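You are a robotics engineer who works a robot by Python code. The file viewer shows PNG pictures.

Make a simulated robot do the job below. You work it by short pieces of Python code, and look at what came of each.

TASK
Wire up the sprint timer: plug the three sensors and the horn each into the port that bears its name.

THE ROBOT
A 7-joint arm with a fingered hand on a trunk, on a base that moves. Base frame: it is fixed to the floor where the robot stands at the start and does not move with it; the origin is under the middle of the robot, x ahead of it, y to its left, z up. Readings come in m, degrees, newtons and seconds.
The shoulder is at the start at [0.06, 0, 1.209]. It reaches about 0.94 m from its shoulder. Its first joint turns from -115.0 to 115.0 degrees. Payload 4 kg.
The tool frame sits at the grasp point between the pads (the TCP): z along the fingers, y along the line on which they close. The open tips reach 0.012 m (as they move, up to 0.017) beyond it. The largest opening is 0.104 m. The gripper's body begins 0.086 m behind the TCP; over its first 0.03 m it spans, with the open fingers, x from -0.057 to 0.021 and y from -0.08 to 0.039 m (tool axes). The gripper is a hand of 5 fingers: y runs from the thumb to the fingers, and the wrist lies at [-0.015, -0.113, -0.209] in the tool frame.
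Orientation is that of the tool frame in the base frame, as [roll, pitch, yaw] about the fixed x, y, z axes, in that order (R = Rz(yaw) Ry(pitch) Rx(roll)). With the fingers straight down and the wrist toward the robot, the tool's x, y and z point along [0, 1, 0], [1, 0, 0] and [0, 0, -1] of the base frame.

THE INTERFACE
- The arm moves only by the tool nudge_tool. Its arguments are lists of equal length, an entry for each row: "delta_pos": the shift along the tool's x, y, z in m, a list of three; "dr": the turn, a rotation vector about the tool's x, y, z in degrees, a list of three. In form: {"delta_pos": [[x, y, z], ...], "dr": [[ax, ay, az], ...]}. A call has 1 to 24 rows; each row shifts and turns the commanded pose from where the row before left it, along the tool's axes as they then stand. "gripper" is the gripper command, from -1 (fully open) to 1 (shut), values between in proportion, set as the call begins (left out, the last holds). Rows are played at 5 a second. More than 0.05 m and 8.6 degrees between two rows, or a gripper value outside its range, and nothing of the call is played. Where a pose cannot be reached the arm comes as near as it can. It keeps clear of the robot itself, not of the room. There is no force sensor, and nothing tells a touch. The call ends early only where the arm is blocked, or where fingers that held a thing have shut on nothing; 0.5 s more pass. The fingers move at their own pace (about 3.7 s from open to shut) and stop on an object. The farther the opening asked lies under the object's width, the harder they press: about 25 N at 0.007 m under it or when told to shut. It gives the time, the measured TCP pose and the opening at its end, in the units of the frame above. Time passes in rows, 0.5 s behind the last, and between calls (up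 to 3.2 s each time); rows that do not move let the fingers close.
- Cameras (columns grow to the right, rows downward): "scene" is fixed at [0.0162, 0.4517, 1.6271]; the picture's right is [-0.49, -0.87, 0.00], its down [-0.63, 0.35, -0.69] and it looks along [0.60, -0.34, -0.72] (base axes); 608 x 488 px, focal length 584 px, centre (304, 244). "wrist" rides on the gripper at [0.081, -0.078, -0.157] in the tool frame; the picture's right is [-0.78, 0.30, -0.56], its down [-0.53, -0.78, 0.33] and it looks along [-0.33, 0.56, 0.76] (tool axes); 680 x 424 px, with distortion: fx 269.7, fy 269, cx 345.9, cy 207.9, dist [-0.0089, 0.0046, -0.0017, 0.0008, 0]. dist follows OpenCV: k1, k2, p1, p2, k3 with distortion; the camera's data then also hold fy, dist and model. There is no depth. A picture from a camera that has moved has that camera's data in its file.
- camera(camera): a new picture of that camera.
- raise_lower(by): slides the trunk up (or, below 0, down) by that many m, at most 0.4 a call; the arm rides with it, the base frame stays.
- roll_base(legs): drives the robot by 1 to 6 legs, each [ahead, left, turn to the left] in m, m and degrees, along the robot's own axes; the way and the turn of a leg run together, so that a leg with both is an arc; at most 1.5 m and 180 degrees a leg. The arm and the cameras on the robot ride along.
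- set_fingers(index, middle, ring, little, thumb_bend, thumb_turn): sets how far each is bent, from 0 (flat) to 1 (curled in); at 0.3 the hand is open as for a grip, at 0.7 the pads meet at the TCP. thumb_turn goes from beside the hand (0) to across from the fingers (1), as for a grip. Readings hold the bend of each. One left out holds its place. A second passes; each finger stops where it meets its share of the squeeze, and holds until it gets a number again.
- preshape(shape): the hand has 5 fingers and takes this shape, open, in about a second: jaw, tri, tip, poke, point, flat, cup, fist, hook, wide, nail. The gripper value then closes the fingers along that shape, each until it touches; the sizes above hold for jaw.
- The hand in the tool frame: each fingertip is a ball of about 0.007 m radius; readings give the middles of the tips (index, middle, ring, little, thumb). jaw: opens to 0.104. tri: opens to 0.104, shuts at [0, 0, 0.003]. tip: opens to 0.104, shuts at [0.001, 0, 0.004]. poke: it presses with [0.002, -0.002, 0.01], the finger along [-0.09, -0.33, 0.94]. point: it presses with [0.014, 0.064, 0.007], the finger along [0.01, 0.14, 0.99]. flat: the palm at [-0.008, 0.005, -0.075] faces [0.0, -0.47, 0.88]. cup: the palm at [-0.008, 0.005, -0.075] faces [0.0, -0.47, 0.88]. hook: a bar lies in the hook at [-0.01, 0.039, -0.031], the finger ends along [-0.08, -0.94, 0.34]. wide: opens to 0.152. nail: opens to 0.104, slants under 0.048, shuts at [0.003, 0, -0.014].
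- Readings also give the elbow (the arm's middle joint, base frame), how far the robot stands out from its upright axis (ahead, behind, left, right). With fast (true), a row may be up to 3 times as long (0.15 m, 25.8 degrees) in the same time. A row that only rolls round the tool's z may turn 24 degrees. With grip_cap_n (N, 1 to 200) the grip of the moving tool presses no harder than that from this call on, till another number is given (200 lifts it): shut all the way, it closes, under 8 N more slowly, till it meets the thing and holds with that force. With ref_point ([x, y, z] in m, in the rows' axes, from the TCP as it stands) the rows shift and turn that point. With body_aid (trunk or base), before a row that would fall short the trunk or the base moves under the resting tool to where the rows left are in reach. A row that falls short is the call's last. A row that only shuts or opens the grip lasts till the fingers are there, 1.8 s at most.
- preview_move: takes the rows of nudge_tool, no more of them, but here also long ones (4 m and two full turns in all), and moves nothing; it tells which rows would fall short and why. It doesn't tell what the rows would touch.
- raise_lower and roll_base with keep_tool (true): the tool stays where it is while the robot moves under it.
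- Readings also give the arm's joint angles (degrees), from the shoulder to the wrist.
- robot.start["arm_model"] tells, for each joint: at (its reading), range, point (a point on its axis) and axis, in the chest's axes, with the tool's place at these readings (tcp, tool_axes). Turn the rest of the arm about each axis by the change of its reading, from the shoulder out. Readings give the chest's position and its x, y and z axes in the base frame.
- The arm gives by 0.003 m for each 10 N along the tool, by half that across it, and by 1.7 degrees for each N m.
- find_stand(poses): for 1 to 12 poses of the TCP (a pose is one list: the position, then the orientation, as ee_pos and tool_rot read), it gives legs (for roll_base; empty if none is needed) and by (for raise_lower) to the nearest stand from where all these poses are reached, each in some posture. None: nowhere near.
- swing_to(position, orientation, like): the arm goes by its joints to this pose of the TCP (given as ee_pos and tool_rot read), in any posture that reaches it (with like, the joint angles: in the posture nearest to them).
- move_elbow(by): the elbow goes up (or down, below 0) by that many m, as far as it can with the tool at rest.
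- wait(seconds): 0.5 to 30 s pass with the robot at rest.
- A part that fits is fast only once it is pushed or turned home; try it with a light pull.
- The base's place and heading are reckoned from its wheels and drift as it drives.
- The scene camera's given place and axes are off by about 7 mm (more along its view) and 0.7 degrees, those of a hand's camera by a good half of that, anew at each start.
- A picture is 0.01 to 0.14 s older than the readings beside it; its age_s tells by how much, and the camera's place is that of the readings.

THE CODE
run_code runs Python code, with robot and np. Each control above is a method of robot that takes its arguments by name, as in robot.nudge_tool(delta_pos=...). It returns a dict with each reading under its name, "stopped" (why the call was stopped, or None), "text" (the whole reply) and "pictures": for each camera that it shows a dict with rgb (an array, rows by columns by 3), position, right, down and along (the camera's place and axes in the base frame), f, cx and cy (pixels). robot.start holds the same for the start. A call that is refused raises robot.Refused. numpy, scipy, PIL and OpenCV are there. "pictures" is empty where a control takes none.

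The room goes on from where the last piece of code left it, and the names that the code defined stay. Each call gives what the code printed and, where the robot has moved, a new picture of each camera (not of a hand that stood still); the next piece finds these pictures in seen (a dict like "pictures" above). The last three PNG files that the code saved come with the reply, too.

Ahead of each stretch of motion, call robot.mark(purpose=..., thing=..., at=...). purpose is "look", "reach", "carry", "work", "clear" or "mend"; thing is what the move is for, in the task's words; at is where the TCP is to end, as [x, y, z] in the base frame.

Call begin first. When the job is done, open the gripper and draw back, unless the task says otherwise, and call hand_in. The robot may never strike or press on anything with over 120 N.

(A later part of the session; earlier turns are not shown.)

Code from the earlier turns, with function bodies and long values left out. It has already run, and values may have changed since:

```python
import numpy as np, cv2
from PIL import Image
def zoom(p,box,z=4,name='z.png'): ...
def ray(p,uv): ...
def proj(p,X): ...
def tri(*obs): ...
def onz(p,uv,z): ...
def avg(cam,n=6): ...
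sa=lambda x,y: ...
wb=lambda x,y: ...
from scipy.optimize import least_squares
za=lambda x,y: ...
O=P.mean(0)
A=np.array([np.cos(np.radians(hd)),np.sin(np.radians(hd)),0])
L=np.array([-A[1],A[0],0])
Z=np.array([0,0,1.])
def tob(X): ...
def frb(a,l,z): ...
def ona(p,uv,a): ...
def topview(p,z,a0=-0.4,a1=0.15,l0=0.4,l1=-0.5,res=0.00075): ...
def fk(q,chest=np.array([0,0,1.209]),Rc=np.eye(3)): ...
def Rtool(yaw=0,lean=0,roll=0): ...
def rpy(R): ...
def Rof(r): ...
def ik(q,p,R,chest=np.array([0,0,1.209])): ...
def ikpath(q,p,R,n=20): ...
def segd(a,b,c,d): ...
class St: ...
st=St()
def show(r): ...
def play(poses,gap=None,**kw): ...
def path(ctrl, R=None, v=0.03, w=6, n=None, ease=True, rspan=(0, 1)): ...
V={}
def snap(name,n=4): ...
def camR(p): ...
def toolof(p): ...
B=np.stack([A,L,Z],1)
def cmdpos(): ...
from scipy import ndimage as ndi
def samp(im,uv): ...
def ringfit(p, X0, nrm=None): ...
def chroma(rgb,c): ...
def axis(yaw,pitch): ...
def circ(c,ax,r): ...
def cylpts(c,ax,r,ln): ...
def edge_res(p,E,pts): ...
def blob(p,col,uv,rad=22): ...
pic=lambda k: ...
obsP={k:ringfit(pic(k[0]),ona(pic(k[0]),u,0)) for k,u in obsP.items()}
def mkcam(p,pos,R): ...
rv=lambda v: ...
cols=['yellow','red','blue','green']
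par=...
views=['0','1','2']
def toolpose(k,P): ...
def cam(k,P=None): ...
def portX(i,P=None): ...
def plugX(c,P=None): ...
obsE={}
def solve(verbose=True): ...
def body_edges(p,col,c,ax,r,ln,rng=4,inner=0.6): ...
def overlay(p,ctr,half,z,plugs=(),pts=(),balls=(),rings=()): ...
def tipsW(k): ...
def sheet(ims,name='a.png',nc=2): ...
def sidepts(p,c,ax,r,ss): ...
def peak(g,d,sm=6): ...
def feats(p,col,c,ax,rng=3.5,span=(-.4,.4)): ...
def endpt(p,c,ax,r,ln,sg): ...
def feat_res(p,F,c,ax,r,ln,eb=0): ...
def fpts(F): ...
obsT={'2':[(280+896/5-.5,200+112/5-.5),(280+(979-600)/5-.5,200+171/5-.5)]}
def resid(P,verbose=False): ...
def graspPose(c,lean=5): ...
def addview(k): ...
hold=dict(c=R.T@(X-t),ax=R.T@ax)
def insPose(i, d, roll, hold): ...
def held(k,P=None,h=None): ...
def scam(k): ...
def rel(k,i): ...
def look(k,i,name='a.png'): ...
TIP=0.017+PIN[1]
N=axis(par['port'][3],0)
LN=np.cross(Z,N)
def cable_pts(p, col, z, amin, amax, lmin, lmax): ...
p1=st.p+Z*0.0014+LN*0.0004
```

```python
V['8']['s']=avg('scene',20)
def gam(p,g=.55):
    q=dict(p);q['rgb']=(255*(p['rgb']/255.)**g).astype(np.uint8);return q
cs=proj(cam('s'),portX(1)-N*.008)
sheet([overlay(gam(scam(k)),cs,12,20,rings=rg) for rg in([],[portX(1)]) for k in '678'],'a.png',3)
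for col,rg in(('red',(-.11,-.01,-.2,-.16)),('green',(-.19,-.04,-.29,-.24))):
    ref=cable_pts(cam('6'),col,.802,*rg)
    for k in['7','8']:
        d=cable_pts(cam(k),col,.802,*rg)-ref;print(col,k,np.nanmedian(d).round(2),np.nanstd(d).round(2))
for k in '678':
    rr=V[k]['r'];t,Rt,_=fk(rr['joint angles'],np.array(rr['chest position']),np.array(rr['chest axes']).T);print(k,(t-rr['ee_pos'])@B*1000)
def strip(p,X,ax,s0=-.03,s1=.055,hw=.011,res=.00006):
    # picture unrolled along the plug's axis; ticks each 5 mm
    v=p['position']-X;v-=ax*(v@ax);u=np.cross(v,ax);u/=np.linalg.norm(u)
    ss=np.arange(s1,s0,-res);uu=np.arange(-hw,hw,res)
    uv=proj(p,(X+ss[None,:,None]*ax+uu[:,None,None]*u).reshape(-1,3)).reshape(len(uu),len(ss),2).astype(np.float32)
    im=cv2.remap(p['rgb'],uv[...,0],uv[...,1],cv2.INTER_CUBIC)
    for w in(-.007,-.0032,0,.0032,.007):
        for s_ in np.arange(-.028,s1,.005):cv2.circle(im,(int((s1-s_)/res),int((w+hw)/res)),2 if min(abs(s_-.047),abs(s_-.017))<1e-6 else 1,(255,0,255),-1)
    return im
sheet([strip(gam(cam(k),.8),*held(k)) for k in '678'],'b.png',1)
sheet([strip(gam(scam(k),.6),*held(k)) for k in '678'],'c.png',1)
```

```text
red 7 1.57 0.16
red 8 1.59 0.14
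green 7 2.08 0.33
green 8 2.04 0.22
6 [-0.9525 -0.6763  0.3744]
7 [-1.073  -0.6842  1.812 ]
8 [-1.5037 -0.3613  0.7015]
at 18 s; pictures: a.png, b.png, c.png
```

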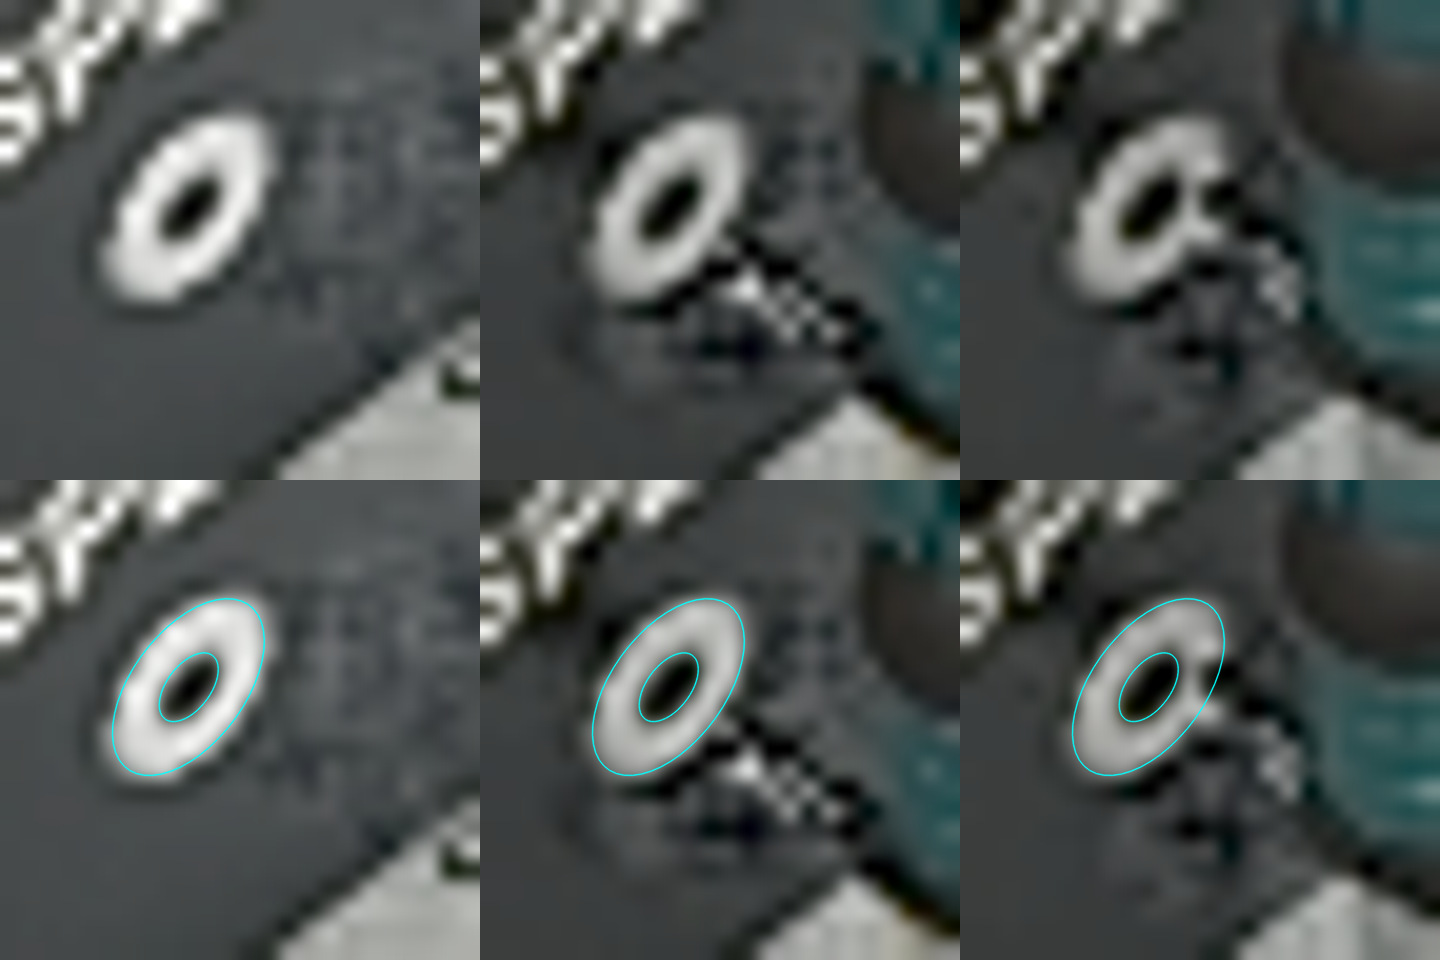

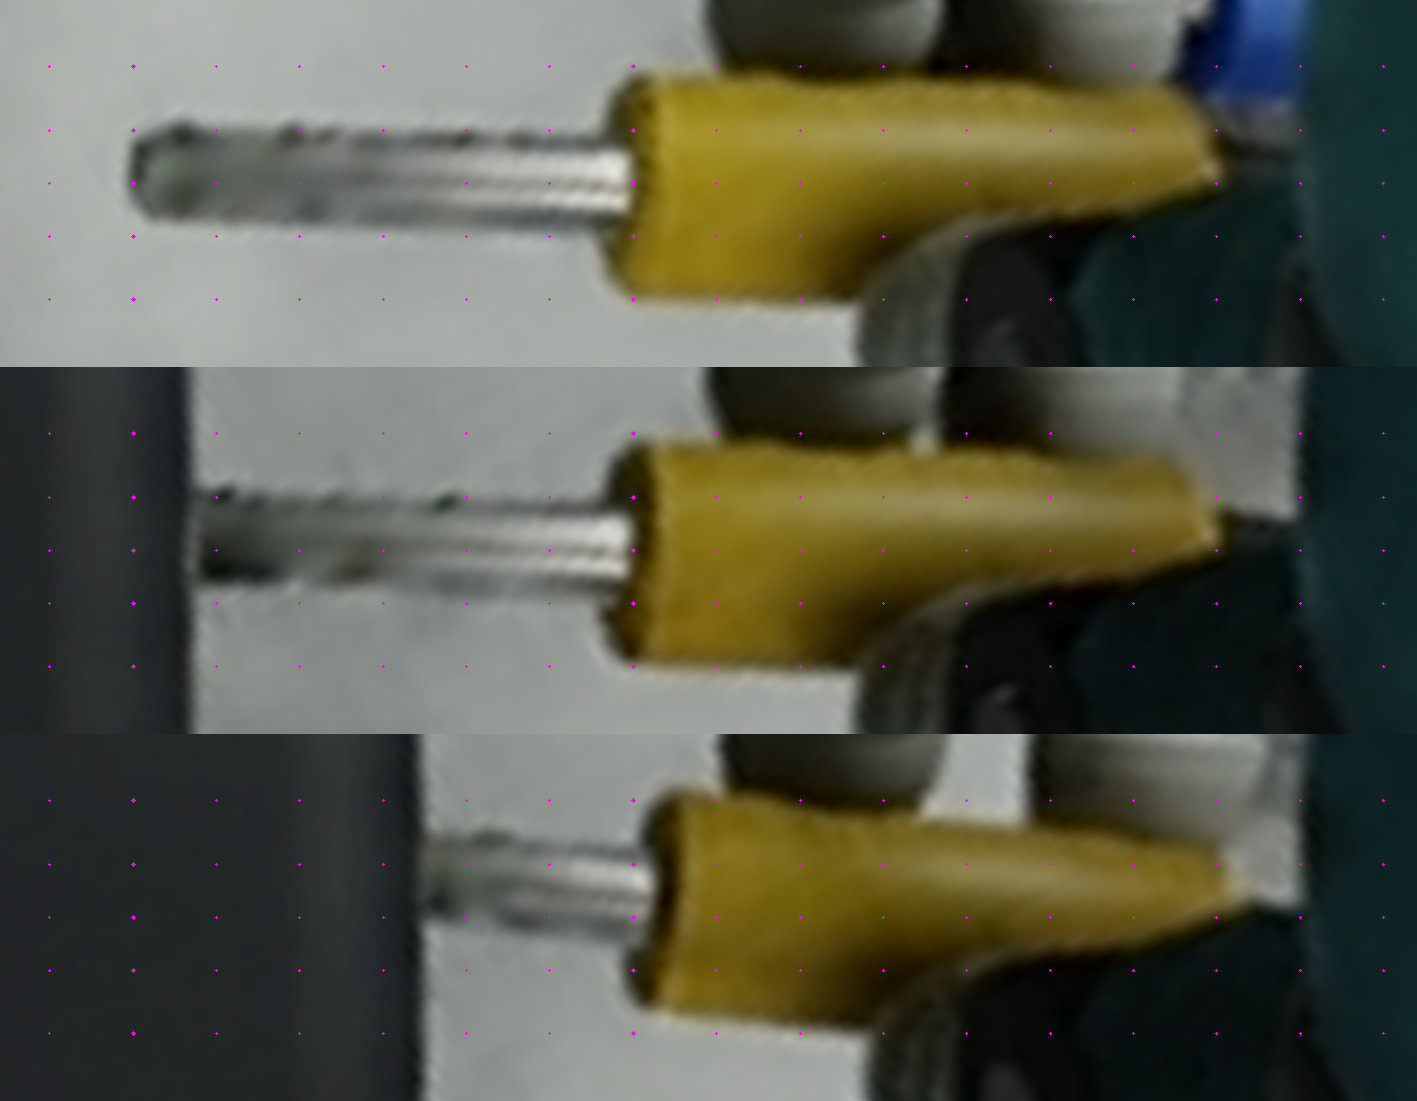

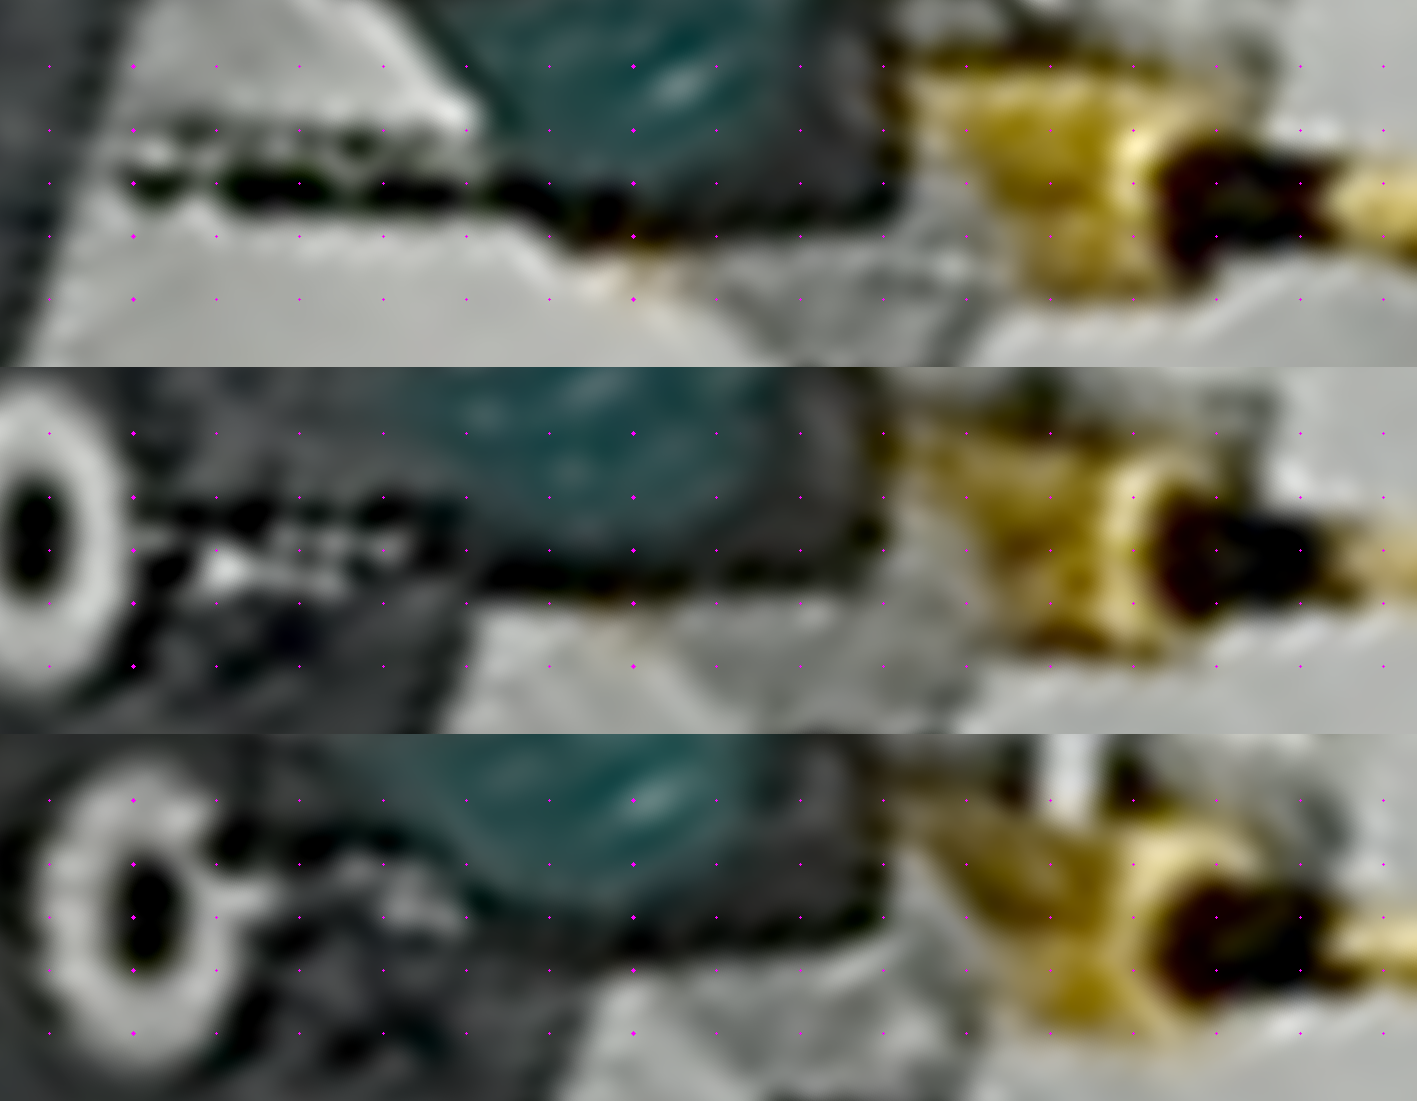

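```python
def rays(p,uv):
    K=np.array([[p['f'],0,p['cx']],[0,p.get('fy',p['f']),p['cy']],[0,0,1]])
    xy=cv2.undistortPoints(np.asarray(uv,float).reshape(-1,1,2),K,np.array(p.get('dist',np.zeros(5))))[:,0]
    return xy[:,:1]*p['right']+xy[:,1:]*p['down']+p['along']
def plane(p,uv,z):
    d=rays(p,uv);return p['position']+d*((z-p['position'][2])/d[:,2])[:,None]
GY,GX=np.mgrid[:424,:680];GUV=np.stack([GX,GY],-1).reshape(-1,2)
handmask=np.zeros((424,680),np.uint8)
cv2.fillPoly(handmask,[np.array([(255,210),(315,205),(345,170),(415,142),(470,160),(580,248),(680,258),(680,424),(480,424),(420,325),(360,330),(310,300),(295,265),(255,240)])],1)
def lk(I0,I1,uv,hw=7,d0=(0,0)):
    t=np.arange(-hw,hw+1.);G=np.stack(np.meshgrid(t,t),-1);W=np.exp(-(G**2).sum(-1)/(2*(hw*.6)**2)).ravel()
    def get(I,x):return np.stack([samp(c,x+G).ravel() for c in I])
    T=get(I0,uv);gx=get(I0,uv+[.5,0])-get(I0,uv-[.5,0]);gy=get(I0,uv+[0,.5])-get(I0,uv-[0,.5]);d=np.array(d0,float)
    Bs=np.stack([np.ones(W.size),G[...,0].ravel(),G[...,1].ravel()],1)*np.sqrt(W)[:,None];Q,_=np.linalg.qr(Bs)
    hp=lambda X:(X*np.sqrt(W)-(X*np.sqrt(W))@Q@Q.T).ravel()
    T=hp(T);J=np.stack([hp(gx),hp(gy)],1);J=J-np.outer(T,T@J)/(T@T);H=J.T@J
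    for it in range(12):
        S=hp(get(I1,uv+d));cc=S@T/np.linalg.norm(S)/np.linalg.norm(T);S*=np.linalg.norm(T)/np.linalg.norm(S)
        d-=np.linalg.solve(H+np.eye(2)*np.trace(H)*.02,J.T@(S-T))
    w,E=np.linalg.eigh(H);return d,cc,w,E
def chans(rgb):
    f=ndi.gaussian_filter(rgb.astype(float),(.8,.8,0));return [f[...,0]-f[...,1],f[...,2]-f[...,1],f.mean(2)*.8]
def tracks(k0,k1,colors):
    c0,c1=cam(k0),cam(k1);X=plane(c0,GUV,.802);b=((X-O)@B).reshape(424,680,3)
    def free(c,uv):
        u=np.round(uv).astype(int);ok=(u[:,0]>8)&(u[:,0]<671)&(u[:,1]>8)&(u[:,1]<415);u=np.clip(u,0,[679,423])
        top=(plane(c,np.clip(uv,0,[679,423]),.936)-O)@A
        return ok&(handmask[u[:,1],u[:,0]]==0)&((top<-.001)|(rays(c,u)[:,2]>0))
    uv1=proj(c1,X);I0=chans(c0['rgb']);m=uv1.reshape(424,680,2).astype(np.float32);I1=chans(cv2.remap(c1['rgb'],m[...,0],m[...,1],cv2.INTER_LANCZOS4))
    dn=(rays(c0,GUV)[:,2]<0).reshape(424,680)
    ok=(free(c0,GUV)&free(c1,uv1)).reshape(424,680)&dn&(b[...,0]>-.27)&(b[...,0]<-.005)&(b[...,1]>-.3)&(b[...,1]<.3)
    for c in cols:
        pc=tob(plugX(c)[0]);ok&=~((np.abs(b[...,0]-pc[0]-.01)<.048)&(np.abs(b[...,1]-pc[1])<.025))
    C=np.max([chroma(c0['rgb'],c) if c!='red' else c0['rgb'][...,0].astype(float)-c0['rgb'][...,1]-30 for c in colors],0);C=ndi.gaussian_filter(C,1)*ok;T=[]
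    while C.max()>22:
        y,x=np.unravel_index(C.argmax(),C.shape);C[np.hypot(GX-x,GY-y)<9]=0;u=np.array([x,y],float)
        d,cc,w,E=lk(I0,I1,u,6)
        if cc>.95:T.append((u,proj(c1,plane(c0,u+d,.802)),E[:,1]))
    far=free(c0,GUV).reshape(424,680)&((b[...,0]<-.3)|(b[...,1]<-.33)|~dn)
    g0,g1=[(255*(c['rgb'].mean(2)/255)**.6).astype(np.uint8) for c in(c0,c1)]
    pts=cv2.goodFeaturesToTrack(g0,60,.003,10,mask=far.astype(np.uint8),blockSize=7)
    q,s_,_=cv2.calcOpticalFlowPyrLK(g0,g1,pts,None,winSize=(17,17),maxLevel=2);F=[]
    J0,J1=[[ndi.gaussian_filter(g.astype(float),.8)] for g in(g0,g1)]
    for u,v in zip(pts[:,0].astype(float),q[:,0].astype(float)):
        d,cc,w,E=lk(J0,J1,u,6,v-u)
        if cc>.97 and w[0]>.1*w[1] and free(c1,(u+d)[None])[0]:F.append((u,u+d))
    return dict(k=(k0,k1),T=[np.array(x) for x in zip(*T)],F=[np.array(x) for x in zip(*F)])
def track_res(tr,c0,c1):
    u0,u1,n=tr['T'];e=((proj(c0,plane(c1,u1,.802))-u0)*n).sum(1)
    f=np.zeros(0)
    if tr['F']:
        d0,d1=rays(c0,tr['F'][0]),rays(c1,tr['F'][1]);nn=np.cross(d0,c1['position']-c0['position']);nn/=np.linalg.norm(nn,axis=1)[:,None]
        f=(nn*d1).sum(1)*270
    return e,f
rob=lambda x:np.sign(x)*np.sqrt(2*np.log1p(x*x/2))
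def relfit(k0,k1,colors,pr=True):
    for it in range(2):
        tr=tracks(k0,k1,colors);c0=cam(k0)
        def f(x):
            P=dict(par);P['v'+k1]=x;e,g=track_res(tr,c0,cam(k1,P));return np.r_[rob(e/.12),rob(g/.15),x/[.8,.8,.8,.12,.12,.12]]
        o=least_squares(f,par['v'+k1]);par['v'+k1]=o.x
    e,g=track_res(tr,c0,cam(k1))
    if pr:print(k0,k1,'n',len(e),len(g),'rms',e.std().round(2),np.median(np.abs(g)).round(2),'d',(o.x[:3]@B).round(2),(o.x[3:]@B).round(2),'sd',np.sqrt(np.diag(np.linalg.inv(o.jac.T@o.jac))).round(2))
    return tr
TR=[relfit('6',k,['red','green']) for k in '78']
for k in '678':rel(k,1)
im=V['6']['w']['rgb'].copy()
for u in TR[0]['T'][0]:cv2.circle(im,tuple(u.astype(int)),2,(255,0,255),-1)
for u in TR[0]['F'][0]:cv2.circle(im,tuple(u.astype(int)),2,(0,255,255),-1)
Image.fromarray(im).save('a.png')
```

```text
6 7 n 36 7 rms 0.04 0.03 d [-0.48 -0.01  1.64] [ 0.01  0.01 -0.09] sd [0.22 0.2  0.18 0.01 0.05 0.02]
6 8 n 35 9 rms 0.04 0.12 d [ 0.17 -0.36  1.1 ] [-0.05  0.02 -0.13] sd [0.23 0.21 0.17 0.01 0.05 0.02]
6 tip-port mm (a,l,z) [-33.42   0.07   2.32] yaw,pitch [0.02 0.13]
7 tip-port mm (a,l,z) [-4.9  -0.78 -1.13] yaw,pitch [-0.07 -0.08]
8 tip-port mm (a,l,z) [ 1.8  -1.25 -0.44] yaw,pitch [-0.21 -0.49]
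at 18 s; pictures: a.png
```

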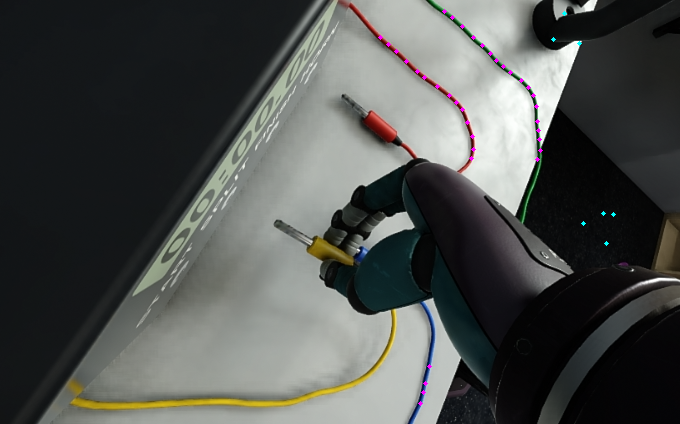

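```python
for k in '45':addview(k)
TR=[tracks(a,b,['red','green']) for a,b in('12','26','23','34','45','36','67','78')]
for i in range(4):obsP[('6',i)]=ringfit(cam('6'),portX(i))
def resid(P,verbose=False):
    C={k:cam(k,P) for k in ['s']+views};out=[P['s']/np.array([7,7,7,.6,.6,.6]),P['w']/np.array([3,3,3,.35,.35,.35])]
    for k in views:out.append(P['v'+k]/np.array([.6,.6,.6,.1,.1,.1]))
    for (k,i),u in obsP.items():
        e=proj(C[k],portX(i,P))-u;out.append(e/(.1 if k in 's012' else .5))
        if verbose:print(k,i,e.round(2))
    for (k,c),F in obsE.items():
        e=feat_res(C[k],F,*plugX(c,P),*(P['dim']/1000),P['eb'][int(k=='s')]);out.append(e*.7)
    for k,us in obsT.items():
        t,R=toolpose(k,P);e=proj(C[k],t+np.array(V[k]['r']['fingertips'])[:2]@R.T)-us;out.append(e.ravel()/1)
    for tr in TR:
        e,g=track_res(tr,C[tr['k'][0]],C[tr['k'][1]]);sg=.3 if ''.join(tr['k']) in('12','26','23','36') else .1
        out+=[rob(e/sg),rob(g/sg/1.5)]
        if verbose:print(tr['k'],len(e),np.sqrt((e**2).mean()).round(2),len(g),np.median(np.abs(g)).round(2))
    out.append((P['pz']-807)/.3);out.append(P['eb']/.4)
    return np.concatenate(out)
solve();resid(par,True)
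t,R=toolpose('5',par);X,ax=plugX('yellow');print(hold)
hold=dict(c=R.T@(X-t),ax=R.T@ax);print(hold)
for k in '678':rel(k,1)
sheet([strip(gam(cam(k),.8),X,ax,hw=.009) for k in '2345']+[strip(gam(cam('6'),.8),*held('6'),hw=.009)],'a.png',1)
sheet([strip(gam(cam('s'),.6),*plugX(c),hw=.009) for c in('yellow','blue')]+[strip(gam(scam(k),.6),*held(k),hw=.009) for k in '678'],'b.png',1)
```

```text
cost 89.00384046639904 749
s [ 3.11  1.76 -7.41  0.27  0.54  0.61] +- [3.5  4.27 3.44 0.22 0.21 0.17]
w [-0.77 -0.91 -5.1   0.31 -0.23 -0.13] +- [0.69 0.66 0.55 0.07 0.08 0.12]
port [  7.22   9.07 844.88   0.21  55.02] +- [0.59 0.57 0.37 0.13 0.11]
pz [806.73] +- [0.27]
dim [ 6.96 33.8 ] +- [0.29 0.36]
yellow [-62.48 128.71  -3.3 ] +- [0.7  0.63 1.26]
red [-68.65 -95.36  -3.28] +- [0.67 0.57 1.16]
blue [-124.55   22.13   -5.56] +- [0.66 0.59 0.83]
green [-167.93  -56.04   -0.93] +- [0.71 0.6  1.14]
v0 [ 0.2   0.19  0.18  0.07 -0.03 -0.04] +- [0.56 0.55 0.55 0.08 0.08 0.07]
v1 [-0.22 -0.01  0.56  0.03 -0.04 -0.07] +- [0.45 0.44 0.48 0.08 0.08 0.06]
v2 [ 0.08 -0.68 -0.71  0.1   0.12  0.05] +- [0.31 0.32 0.37 0.05 0.07 0.05]
eb [ 0.   -0.18] +- [0.26 0.19]
v3 [-0.4   0.82 -0.27 -0.14  0.02 -0.  ] +- [0.29 0.37 0.37 0.05 0.05 0.05]
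v6 [-0.17  0.07 -0.68  0.02 -0.04  0.08] +- [0.28 0.28 0.31 0.05 0.06 0.05]
v7 [-0.49 -0.    0.89  0.03 -0.02 -0.02] +- [0.3  0.3  0.32 0.05 0.06 0.05]
v8 [ 0.13 -0.18  0.21 -0.04 -0.04 -0.05] +- [0.33 0.33 0.34 0.05 0.06 0.06]
v4 [ 0.92  0.5   0.54  0.08 -0.01  0.03] +- [0.29 0.37 0.33 0.05 0.05 0.05]
v5 [-0.07 -0.72 -0.36 -0.04  0.08  0.  ] +- [0.32 0.4  0.35 0.05 0.05 0.05]
s 0 [ 0.01 -0.01]
s 1 [-0.03  0.02]
s 2 [0.01 0.01]
s 3 [ 0.01 -0.  ]
0 2 [0.   0.02]
0 3 [0.01 0.  ]
1 2 [-0.04 -0.01]
1 3 [ 0.04 -0.  ]
2 0 [ 0.04 -0.03]
2 1 [-0.02 -0.01]
2 2 [-0.05  0.05]
2 3 [ 0.02 -0.03]
6 0 [-0.05  0.2 ]
6 1 [-0.08  0.33]
6 2 [0.13 0.01]
6 3 [0.04 0.14]
numpy/_core/fromnumeric.py:3860: RuntimeWarning: Mean of empty slice.
  return _methods._mean(a, axis=axis, dtype=dtype,
numpy/_core/_methods.py:144: RuntimeWarning: invalid value encountered in scalar divide
  ret = ret.dtype.type(ret / rcount)
('1', '2') 16 0.12 0 nan
('2', '6') 15 0.14 0 nan
('2', '3') 17 0.55 7 0.12
('3', '4') 23 0.07 18 0.14
('4', '5') 21 0.03 23 0.1
('3', '6') 15 0.41 0 nan
('6', '7') 36 0.04 7 0.02
('7', '8') 31 0.04 9 0.02
{'c': array([0.0037, 0.0004, 0.0049]), 'ax': array([0.9962, 0.0015, 0.0872])}
{'c': array([ 0.0037, -0.0011,  0.0046]), 'ax': array([ 0.9963, -0.0021,  0.0856])}
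6 tip-port mm (a,l,z) [-33.94   1.11   3.16] yaw,pitch [0.2  0.33]
7 tip-port mm (a,l,z) [-5.26  0.28 -0.38] yaw,pitch [0.09 0.11]
8 tip-port mm (a,l,z) [ 1.32 -0.23  0.19] yaw,pitch [-0.04 -0.29]
at 18 s; pictures: a.png, b.png
```

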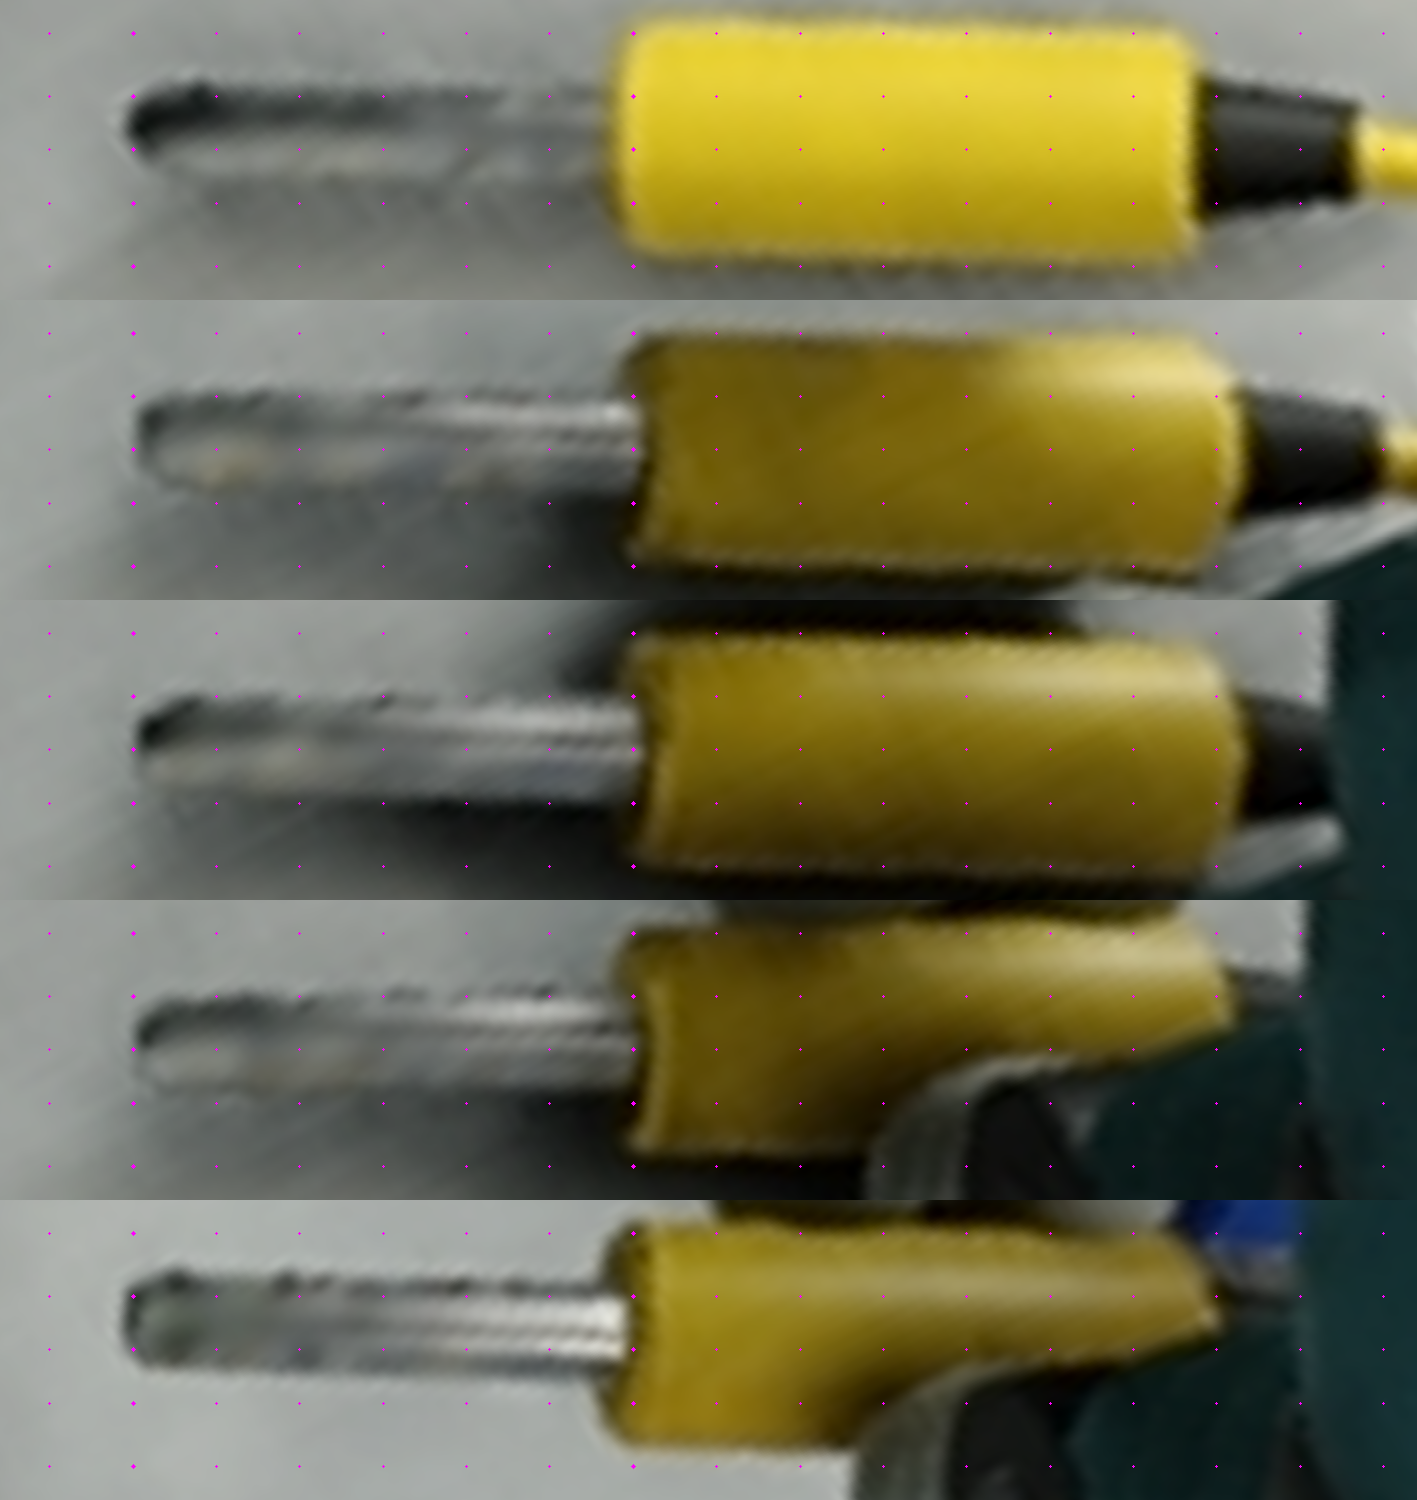

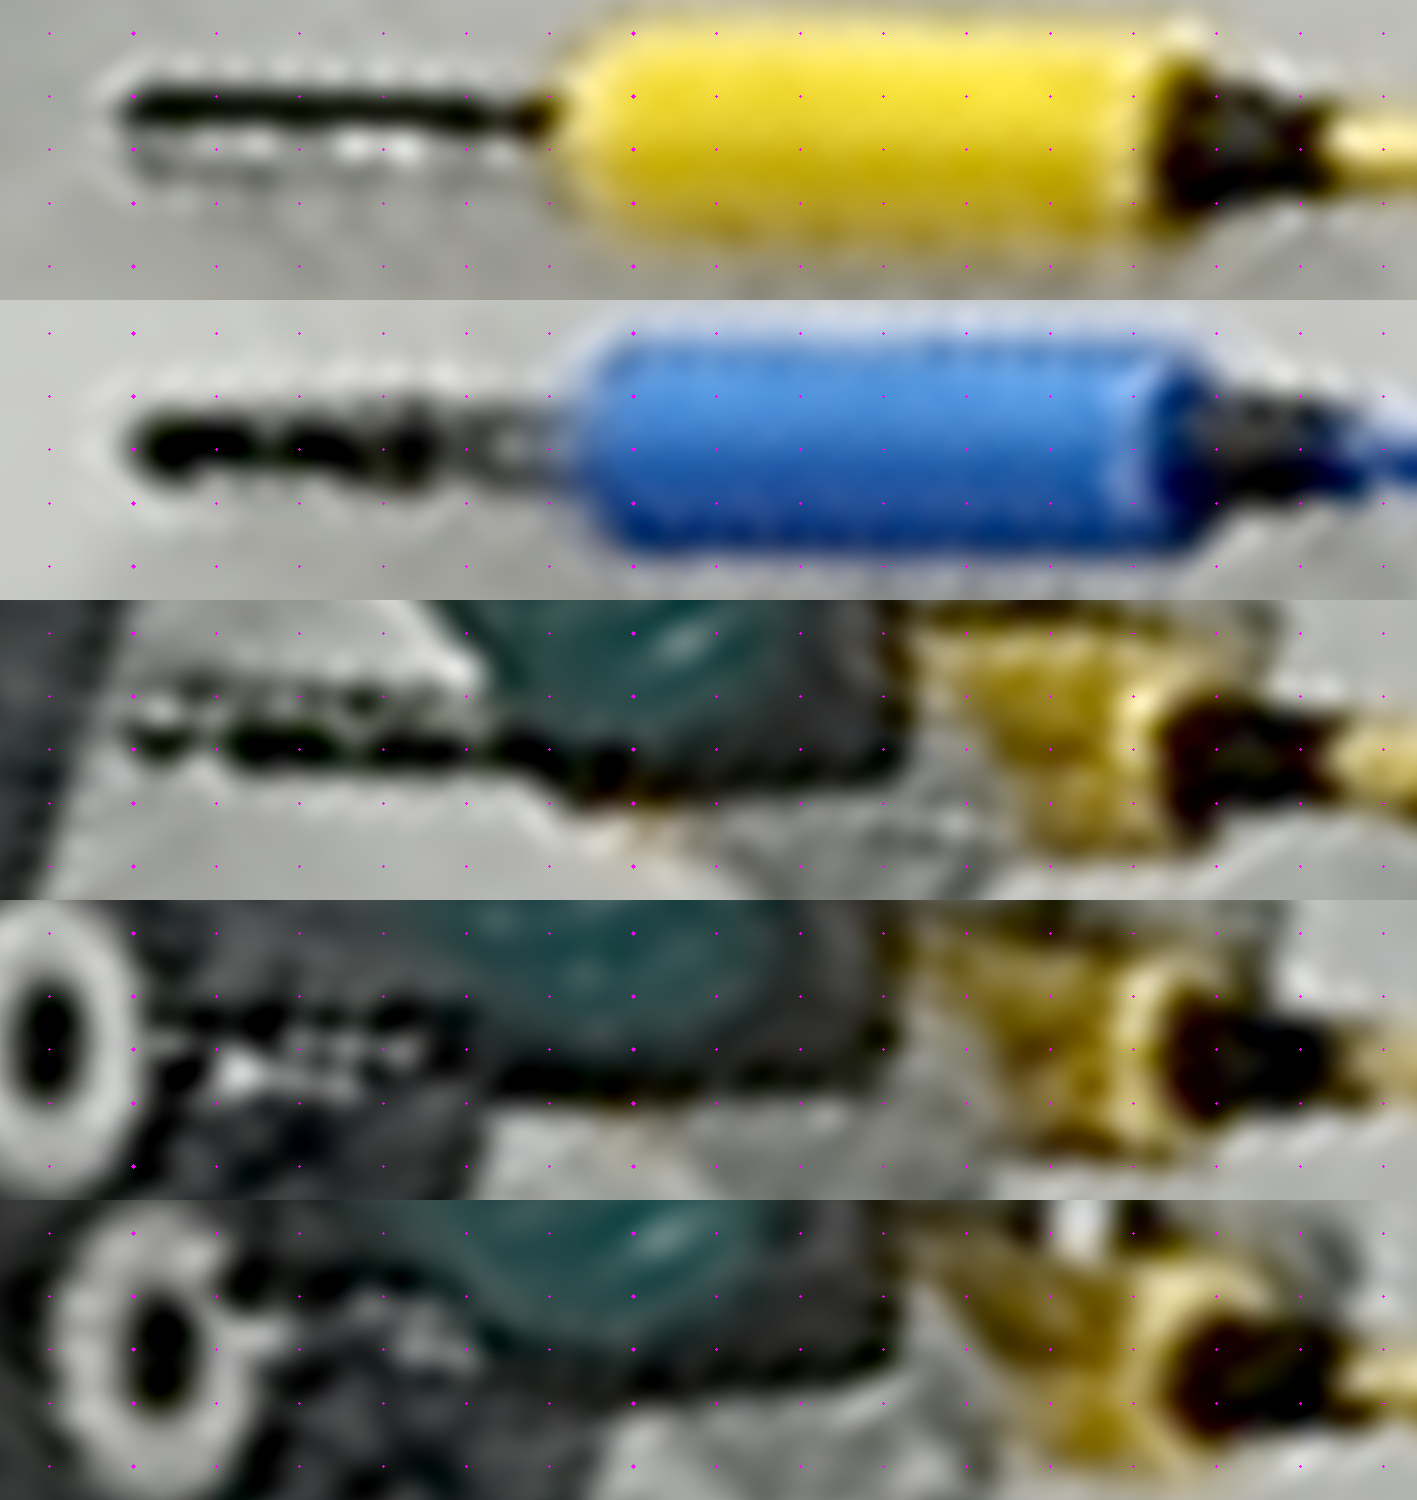

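```python
p1=st.p-N*0.011+LN*0.002
robot.mark(purpose='mend',thing='plug of the SPLIT sensor',at=list(p1))
r=play([(st.p-N*0.005,st.R),(p1+N*0.002-LN*0.001,st.R),(p1,st.R)])
snap('9',8);addview('9');relfit('7','9',['red','green']);rel('9',1)
def strips(k,name='a.png'):
    sheet([strip(gam(cam(k),.8),*held(k),hw=.009),strip(gam(scam(k),.6),*held(k),hw=.009)],name,1)
strips('9')
```

```text
t 18.5 stop None bench [-0.0476  0.0363  0.8491] err mm [ 1.7 -0.5  0.2] rot err [-0.18 -0.13 -0.08] gap 0.0086
 q [-47.4, 85.0, -53.7, 55.3, 47.6, 55.7, 80.2] elbow [-0.3819  0.1715  1.2387] chest [0.0028, 0.003, 1.2076] bend [0.67, 0.69, 1.0, 1.0, 0.66, 1.0]
 tips [[0.0085, 0.0111, 0.0039], [-0.0098, 0.0103, 0.0043], [-0.0253, -0.0044, -0.0653], [-0.0369, -0.0061, -0.0705], [0.0004, -0.0116, 0.002]]
7 9 n 32 17 rms 0.04 0.04 d [-0.4   0.09  0.79] [-0.05  0.13  0.05] sd [0.18 0.21 0.17 0.01 0.03 0.02]
9 tip-port mm (a,l,z) [-4.03  2.74  1.57] yaw,pitch [0.07 0.16]
at 19 s; pictures: scene, wrist, a.png
```

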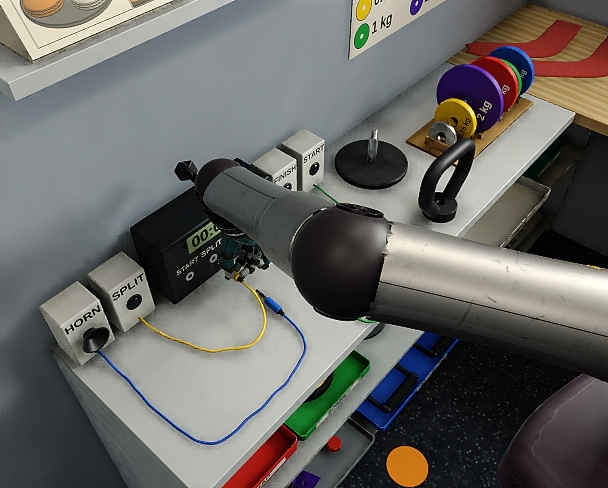

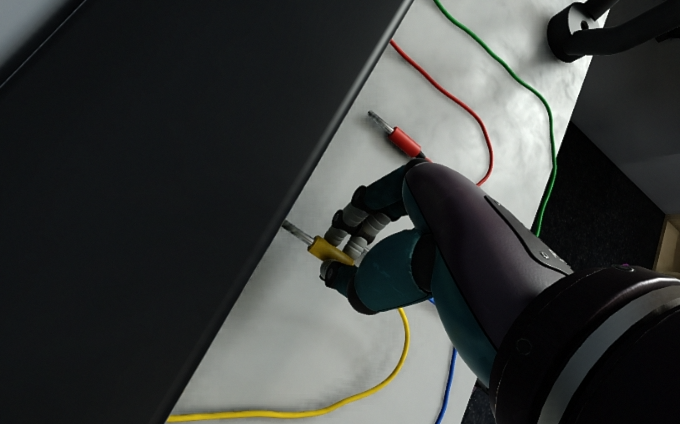

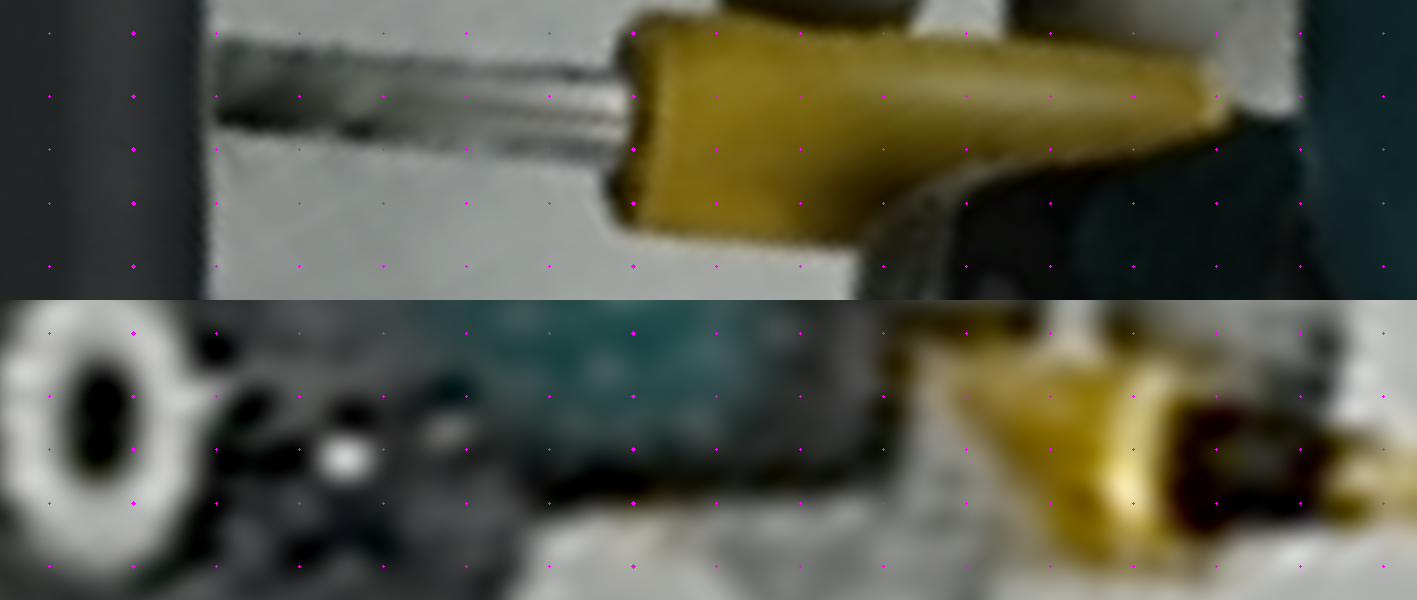

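```python
def adjust(k,h,tipR,midR,tipD=0,midD=0,ds=0):
    # shift tip (s=47) and middle (s=0) to the strip's top (R) and away from the wrist camera (D), mm
    X,ax=held(k,h=h);v=cam(k)['position']-X;v-=ax*(v@ax);v/=np.linalg.norm(v);u=-np.cross(v,ax)
    T=X+ax*TIP+(u*tipR-v*tipD)/1000;M=X+(u*midR-v*midD)/1000
    c=cam(k)['position']
    T=T+ax*(tipD/1000)*((X+ax*TIP-c)@ax)/((c-X)@v);M=M+ax*(midD/1000)*((X-c)@ax)/((c-X)@v)
    a=(T-M)/np.linalg.norm(T-M);t,R=toolpose(k,par);return dict(c=R.T@(M+a*ds/1000-t),ax=R.T@a)
hold0=hold
h6=adjust('6',hold0,1.86,0.75,0,0,0.4);h9=adjust('9',hold0,4.5,0.72,1.6,0,0);h8=adjust('8',hold0,5.0,0.85,1.8,0,-1.3)
ims=[]
V['9']['s']=avg('scene',20)
for ov in(0,1):
  for k,h in(('7',h6),('8',h8),('9',h9)):
    hold=h
    if ov:rel(k,1)
    ims.append(overlay(gam(scam(k),.6),proj(cam('s'),portX(1)-N*.012),12,20,[held(k)] if ov else [],rings=[portX(1)] if ov else []))
sheet(ims,'a.png',3)
sheet([strip(gam(cam(k),.8),*held(k,h=h),hw=.009) for k,h in(('6',h6),('8',h8),('9',h9))],'b.png',1)
sheet([strip(gam(scam(k),.6),*held(k,h=h),hw=.009) for k,h in(('6',h6),('7',h6),('8',h8),('9',h9))],'c.png',1)
```

```text
7 tip-port mm (a,l,z) [-4.87 -1.59 -0.3 ] yaw,pitch [-1.26  0.17]
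8 tip-port mm (a,l,z) [-0.21 -5.18 -1.34] yaw,pitch [-5.18 -2.26]
9 tip-port mm (a,l,z) [-4.2  -1.82  0.16] yaw,pitch [-4.61 -1.6 ]
at 19 s; pictures: a.png, b.png, c.png
```

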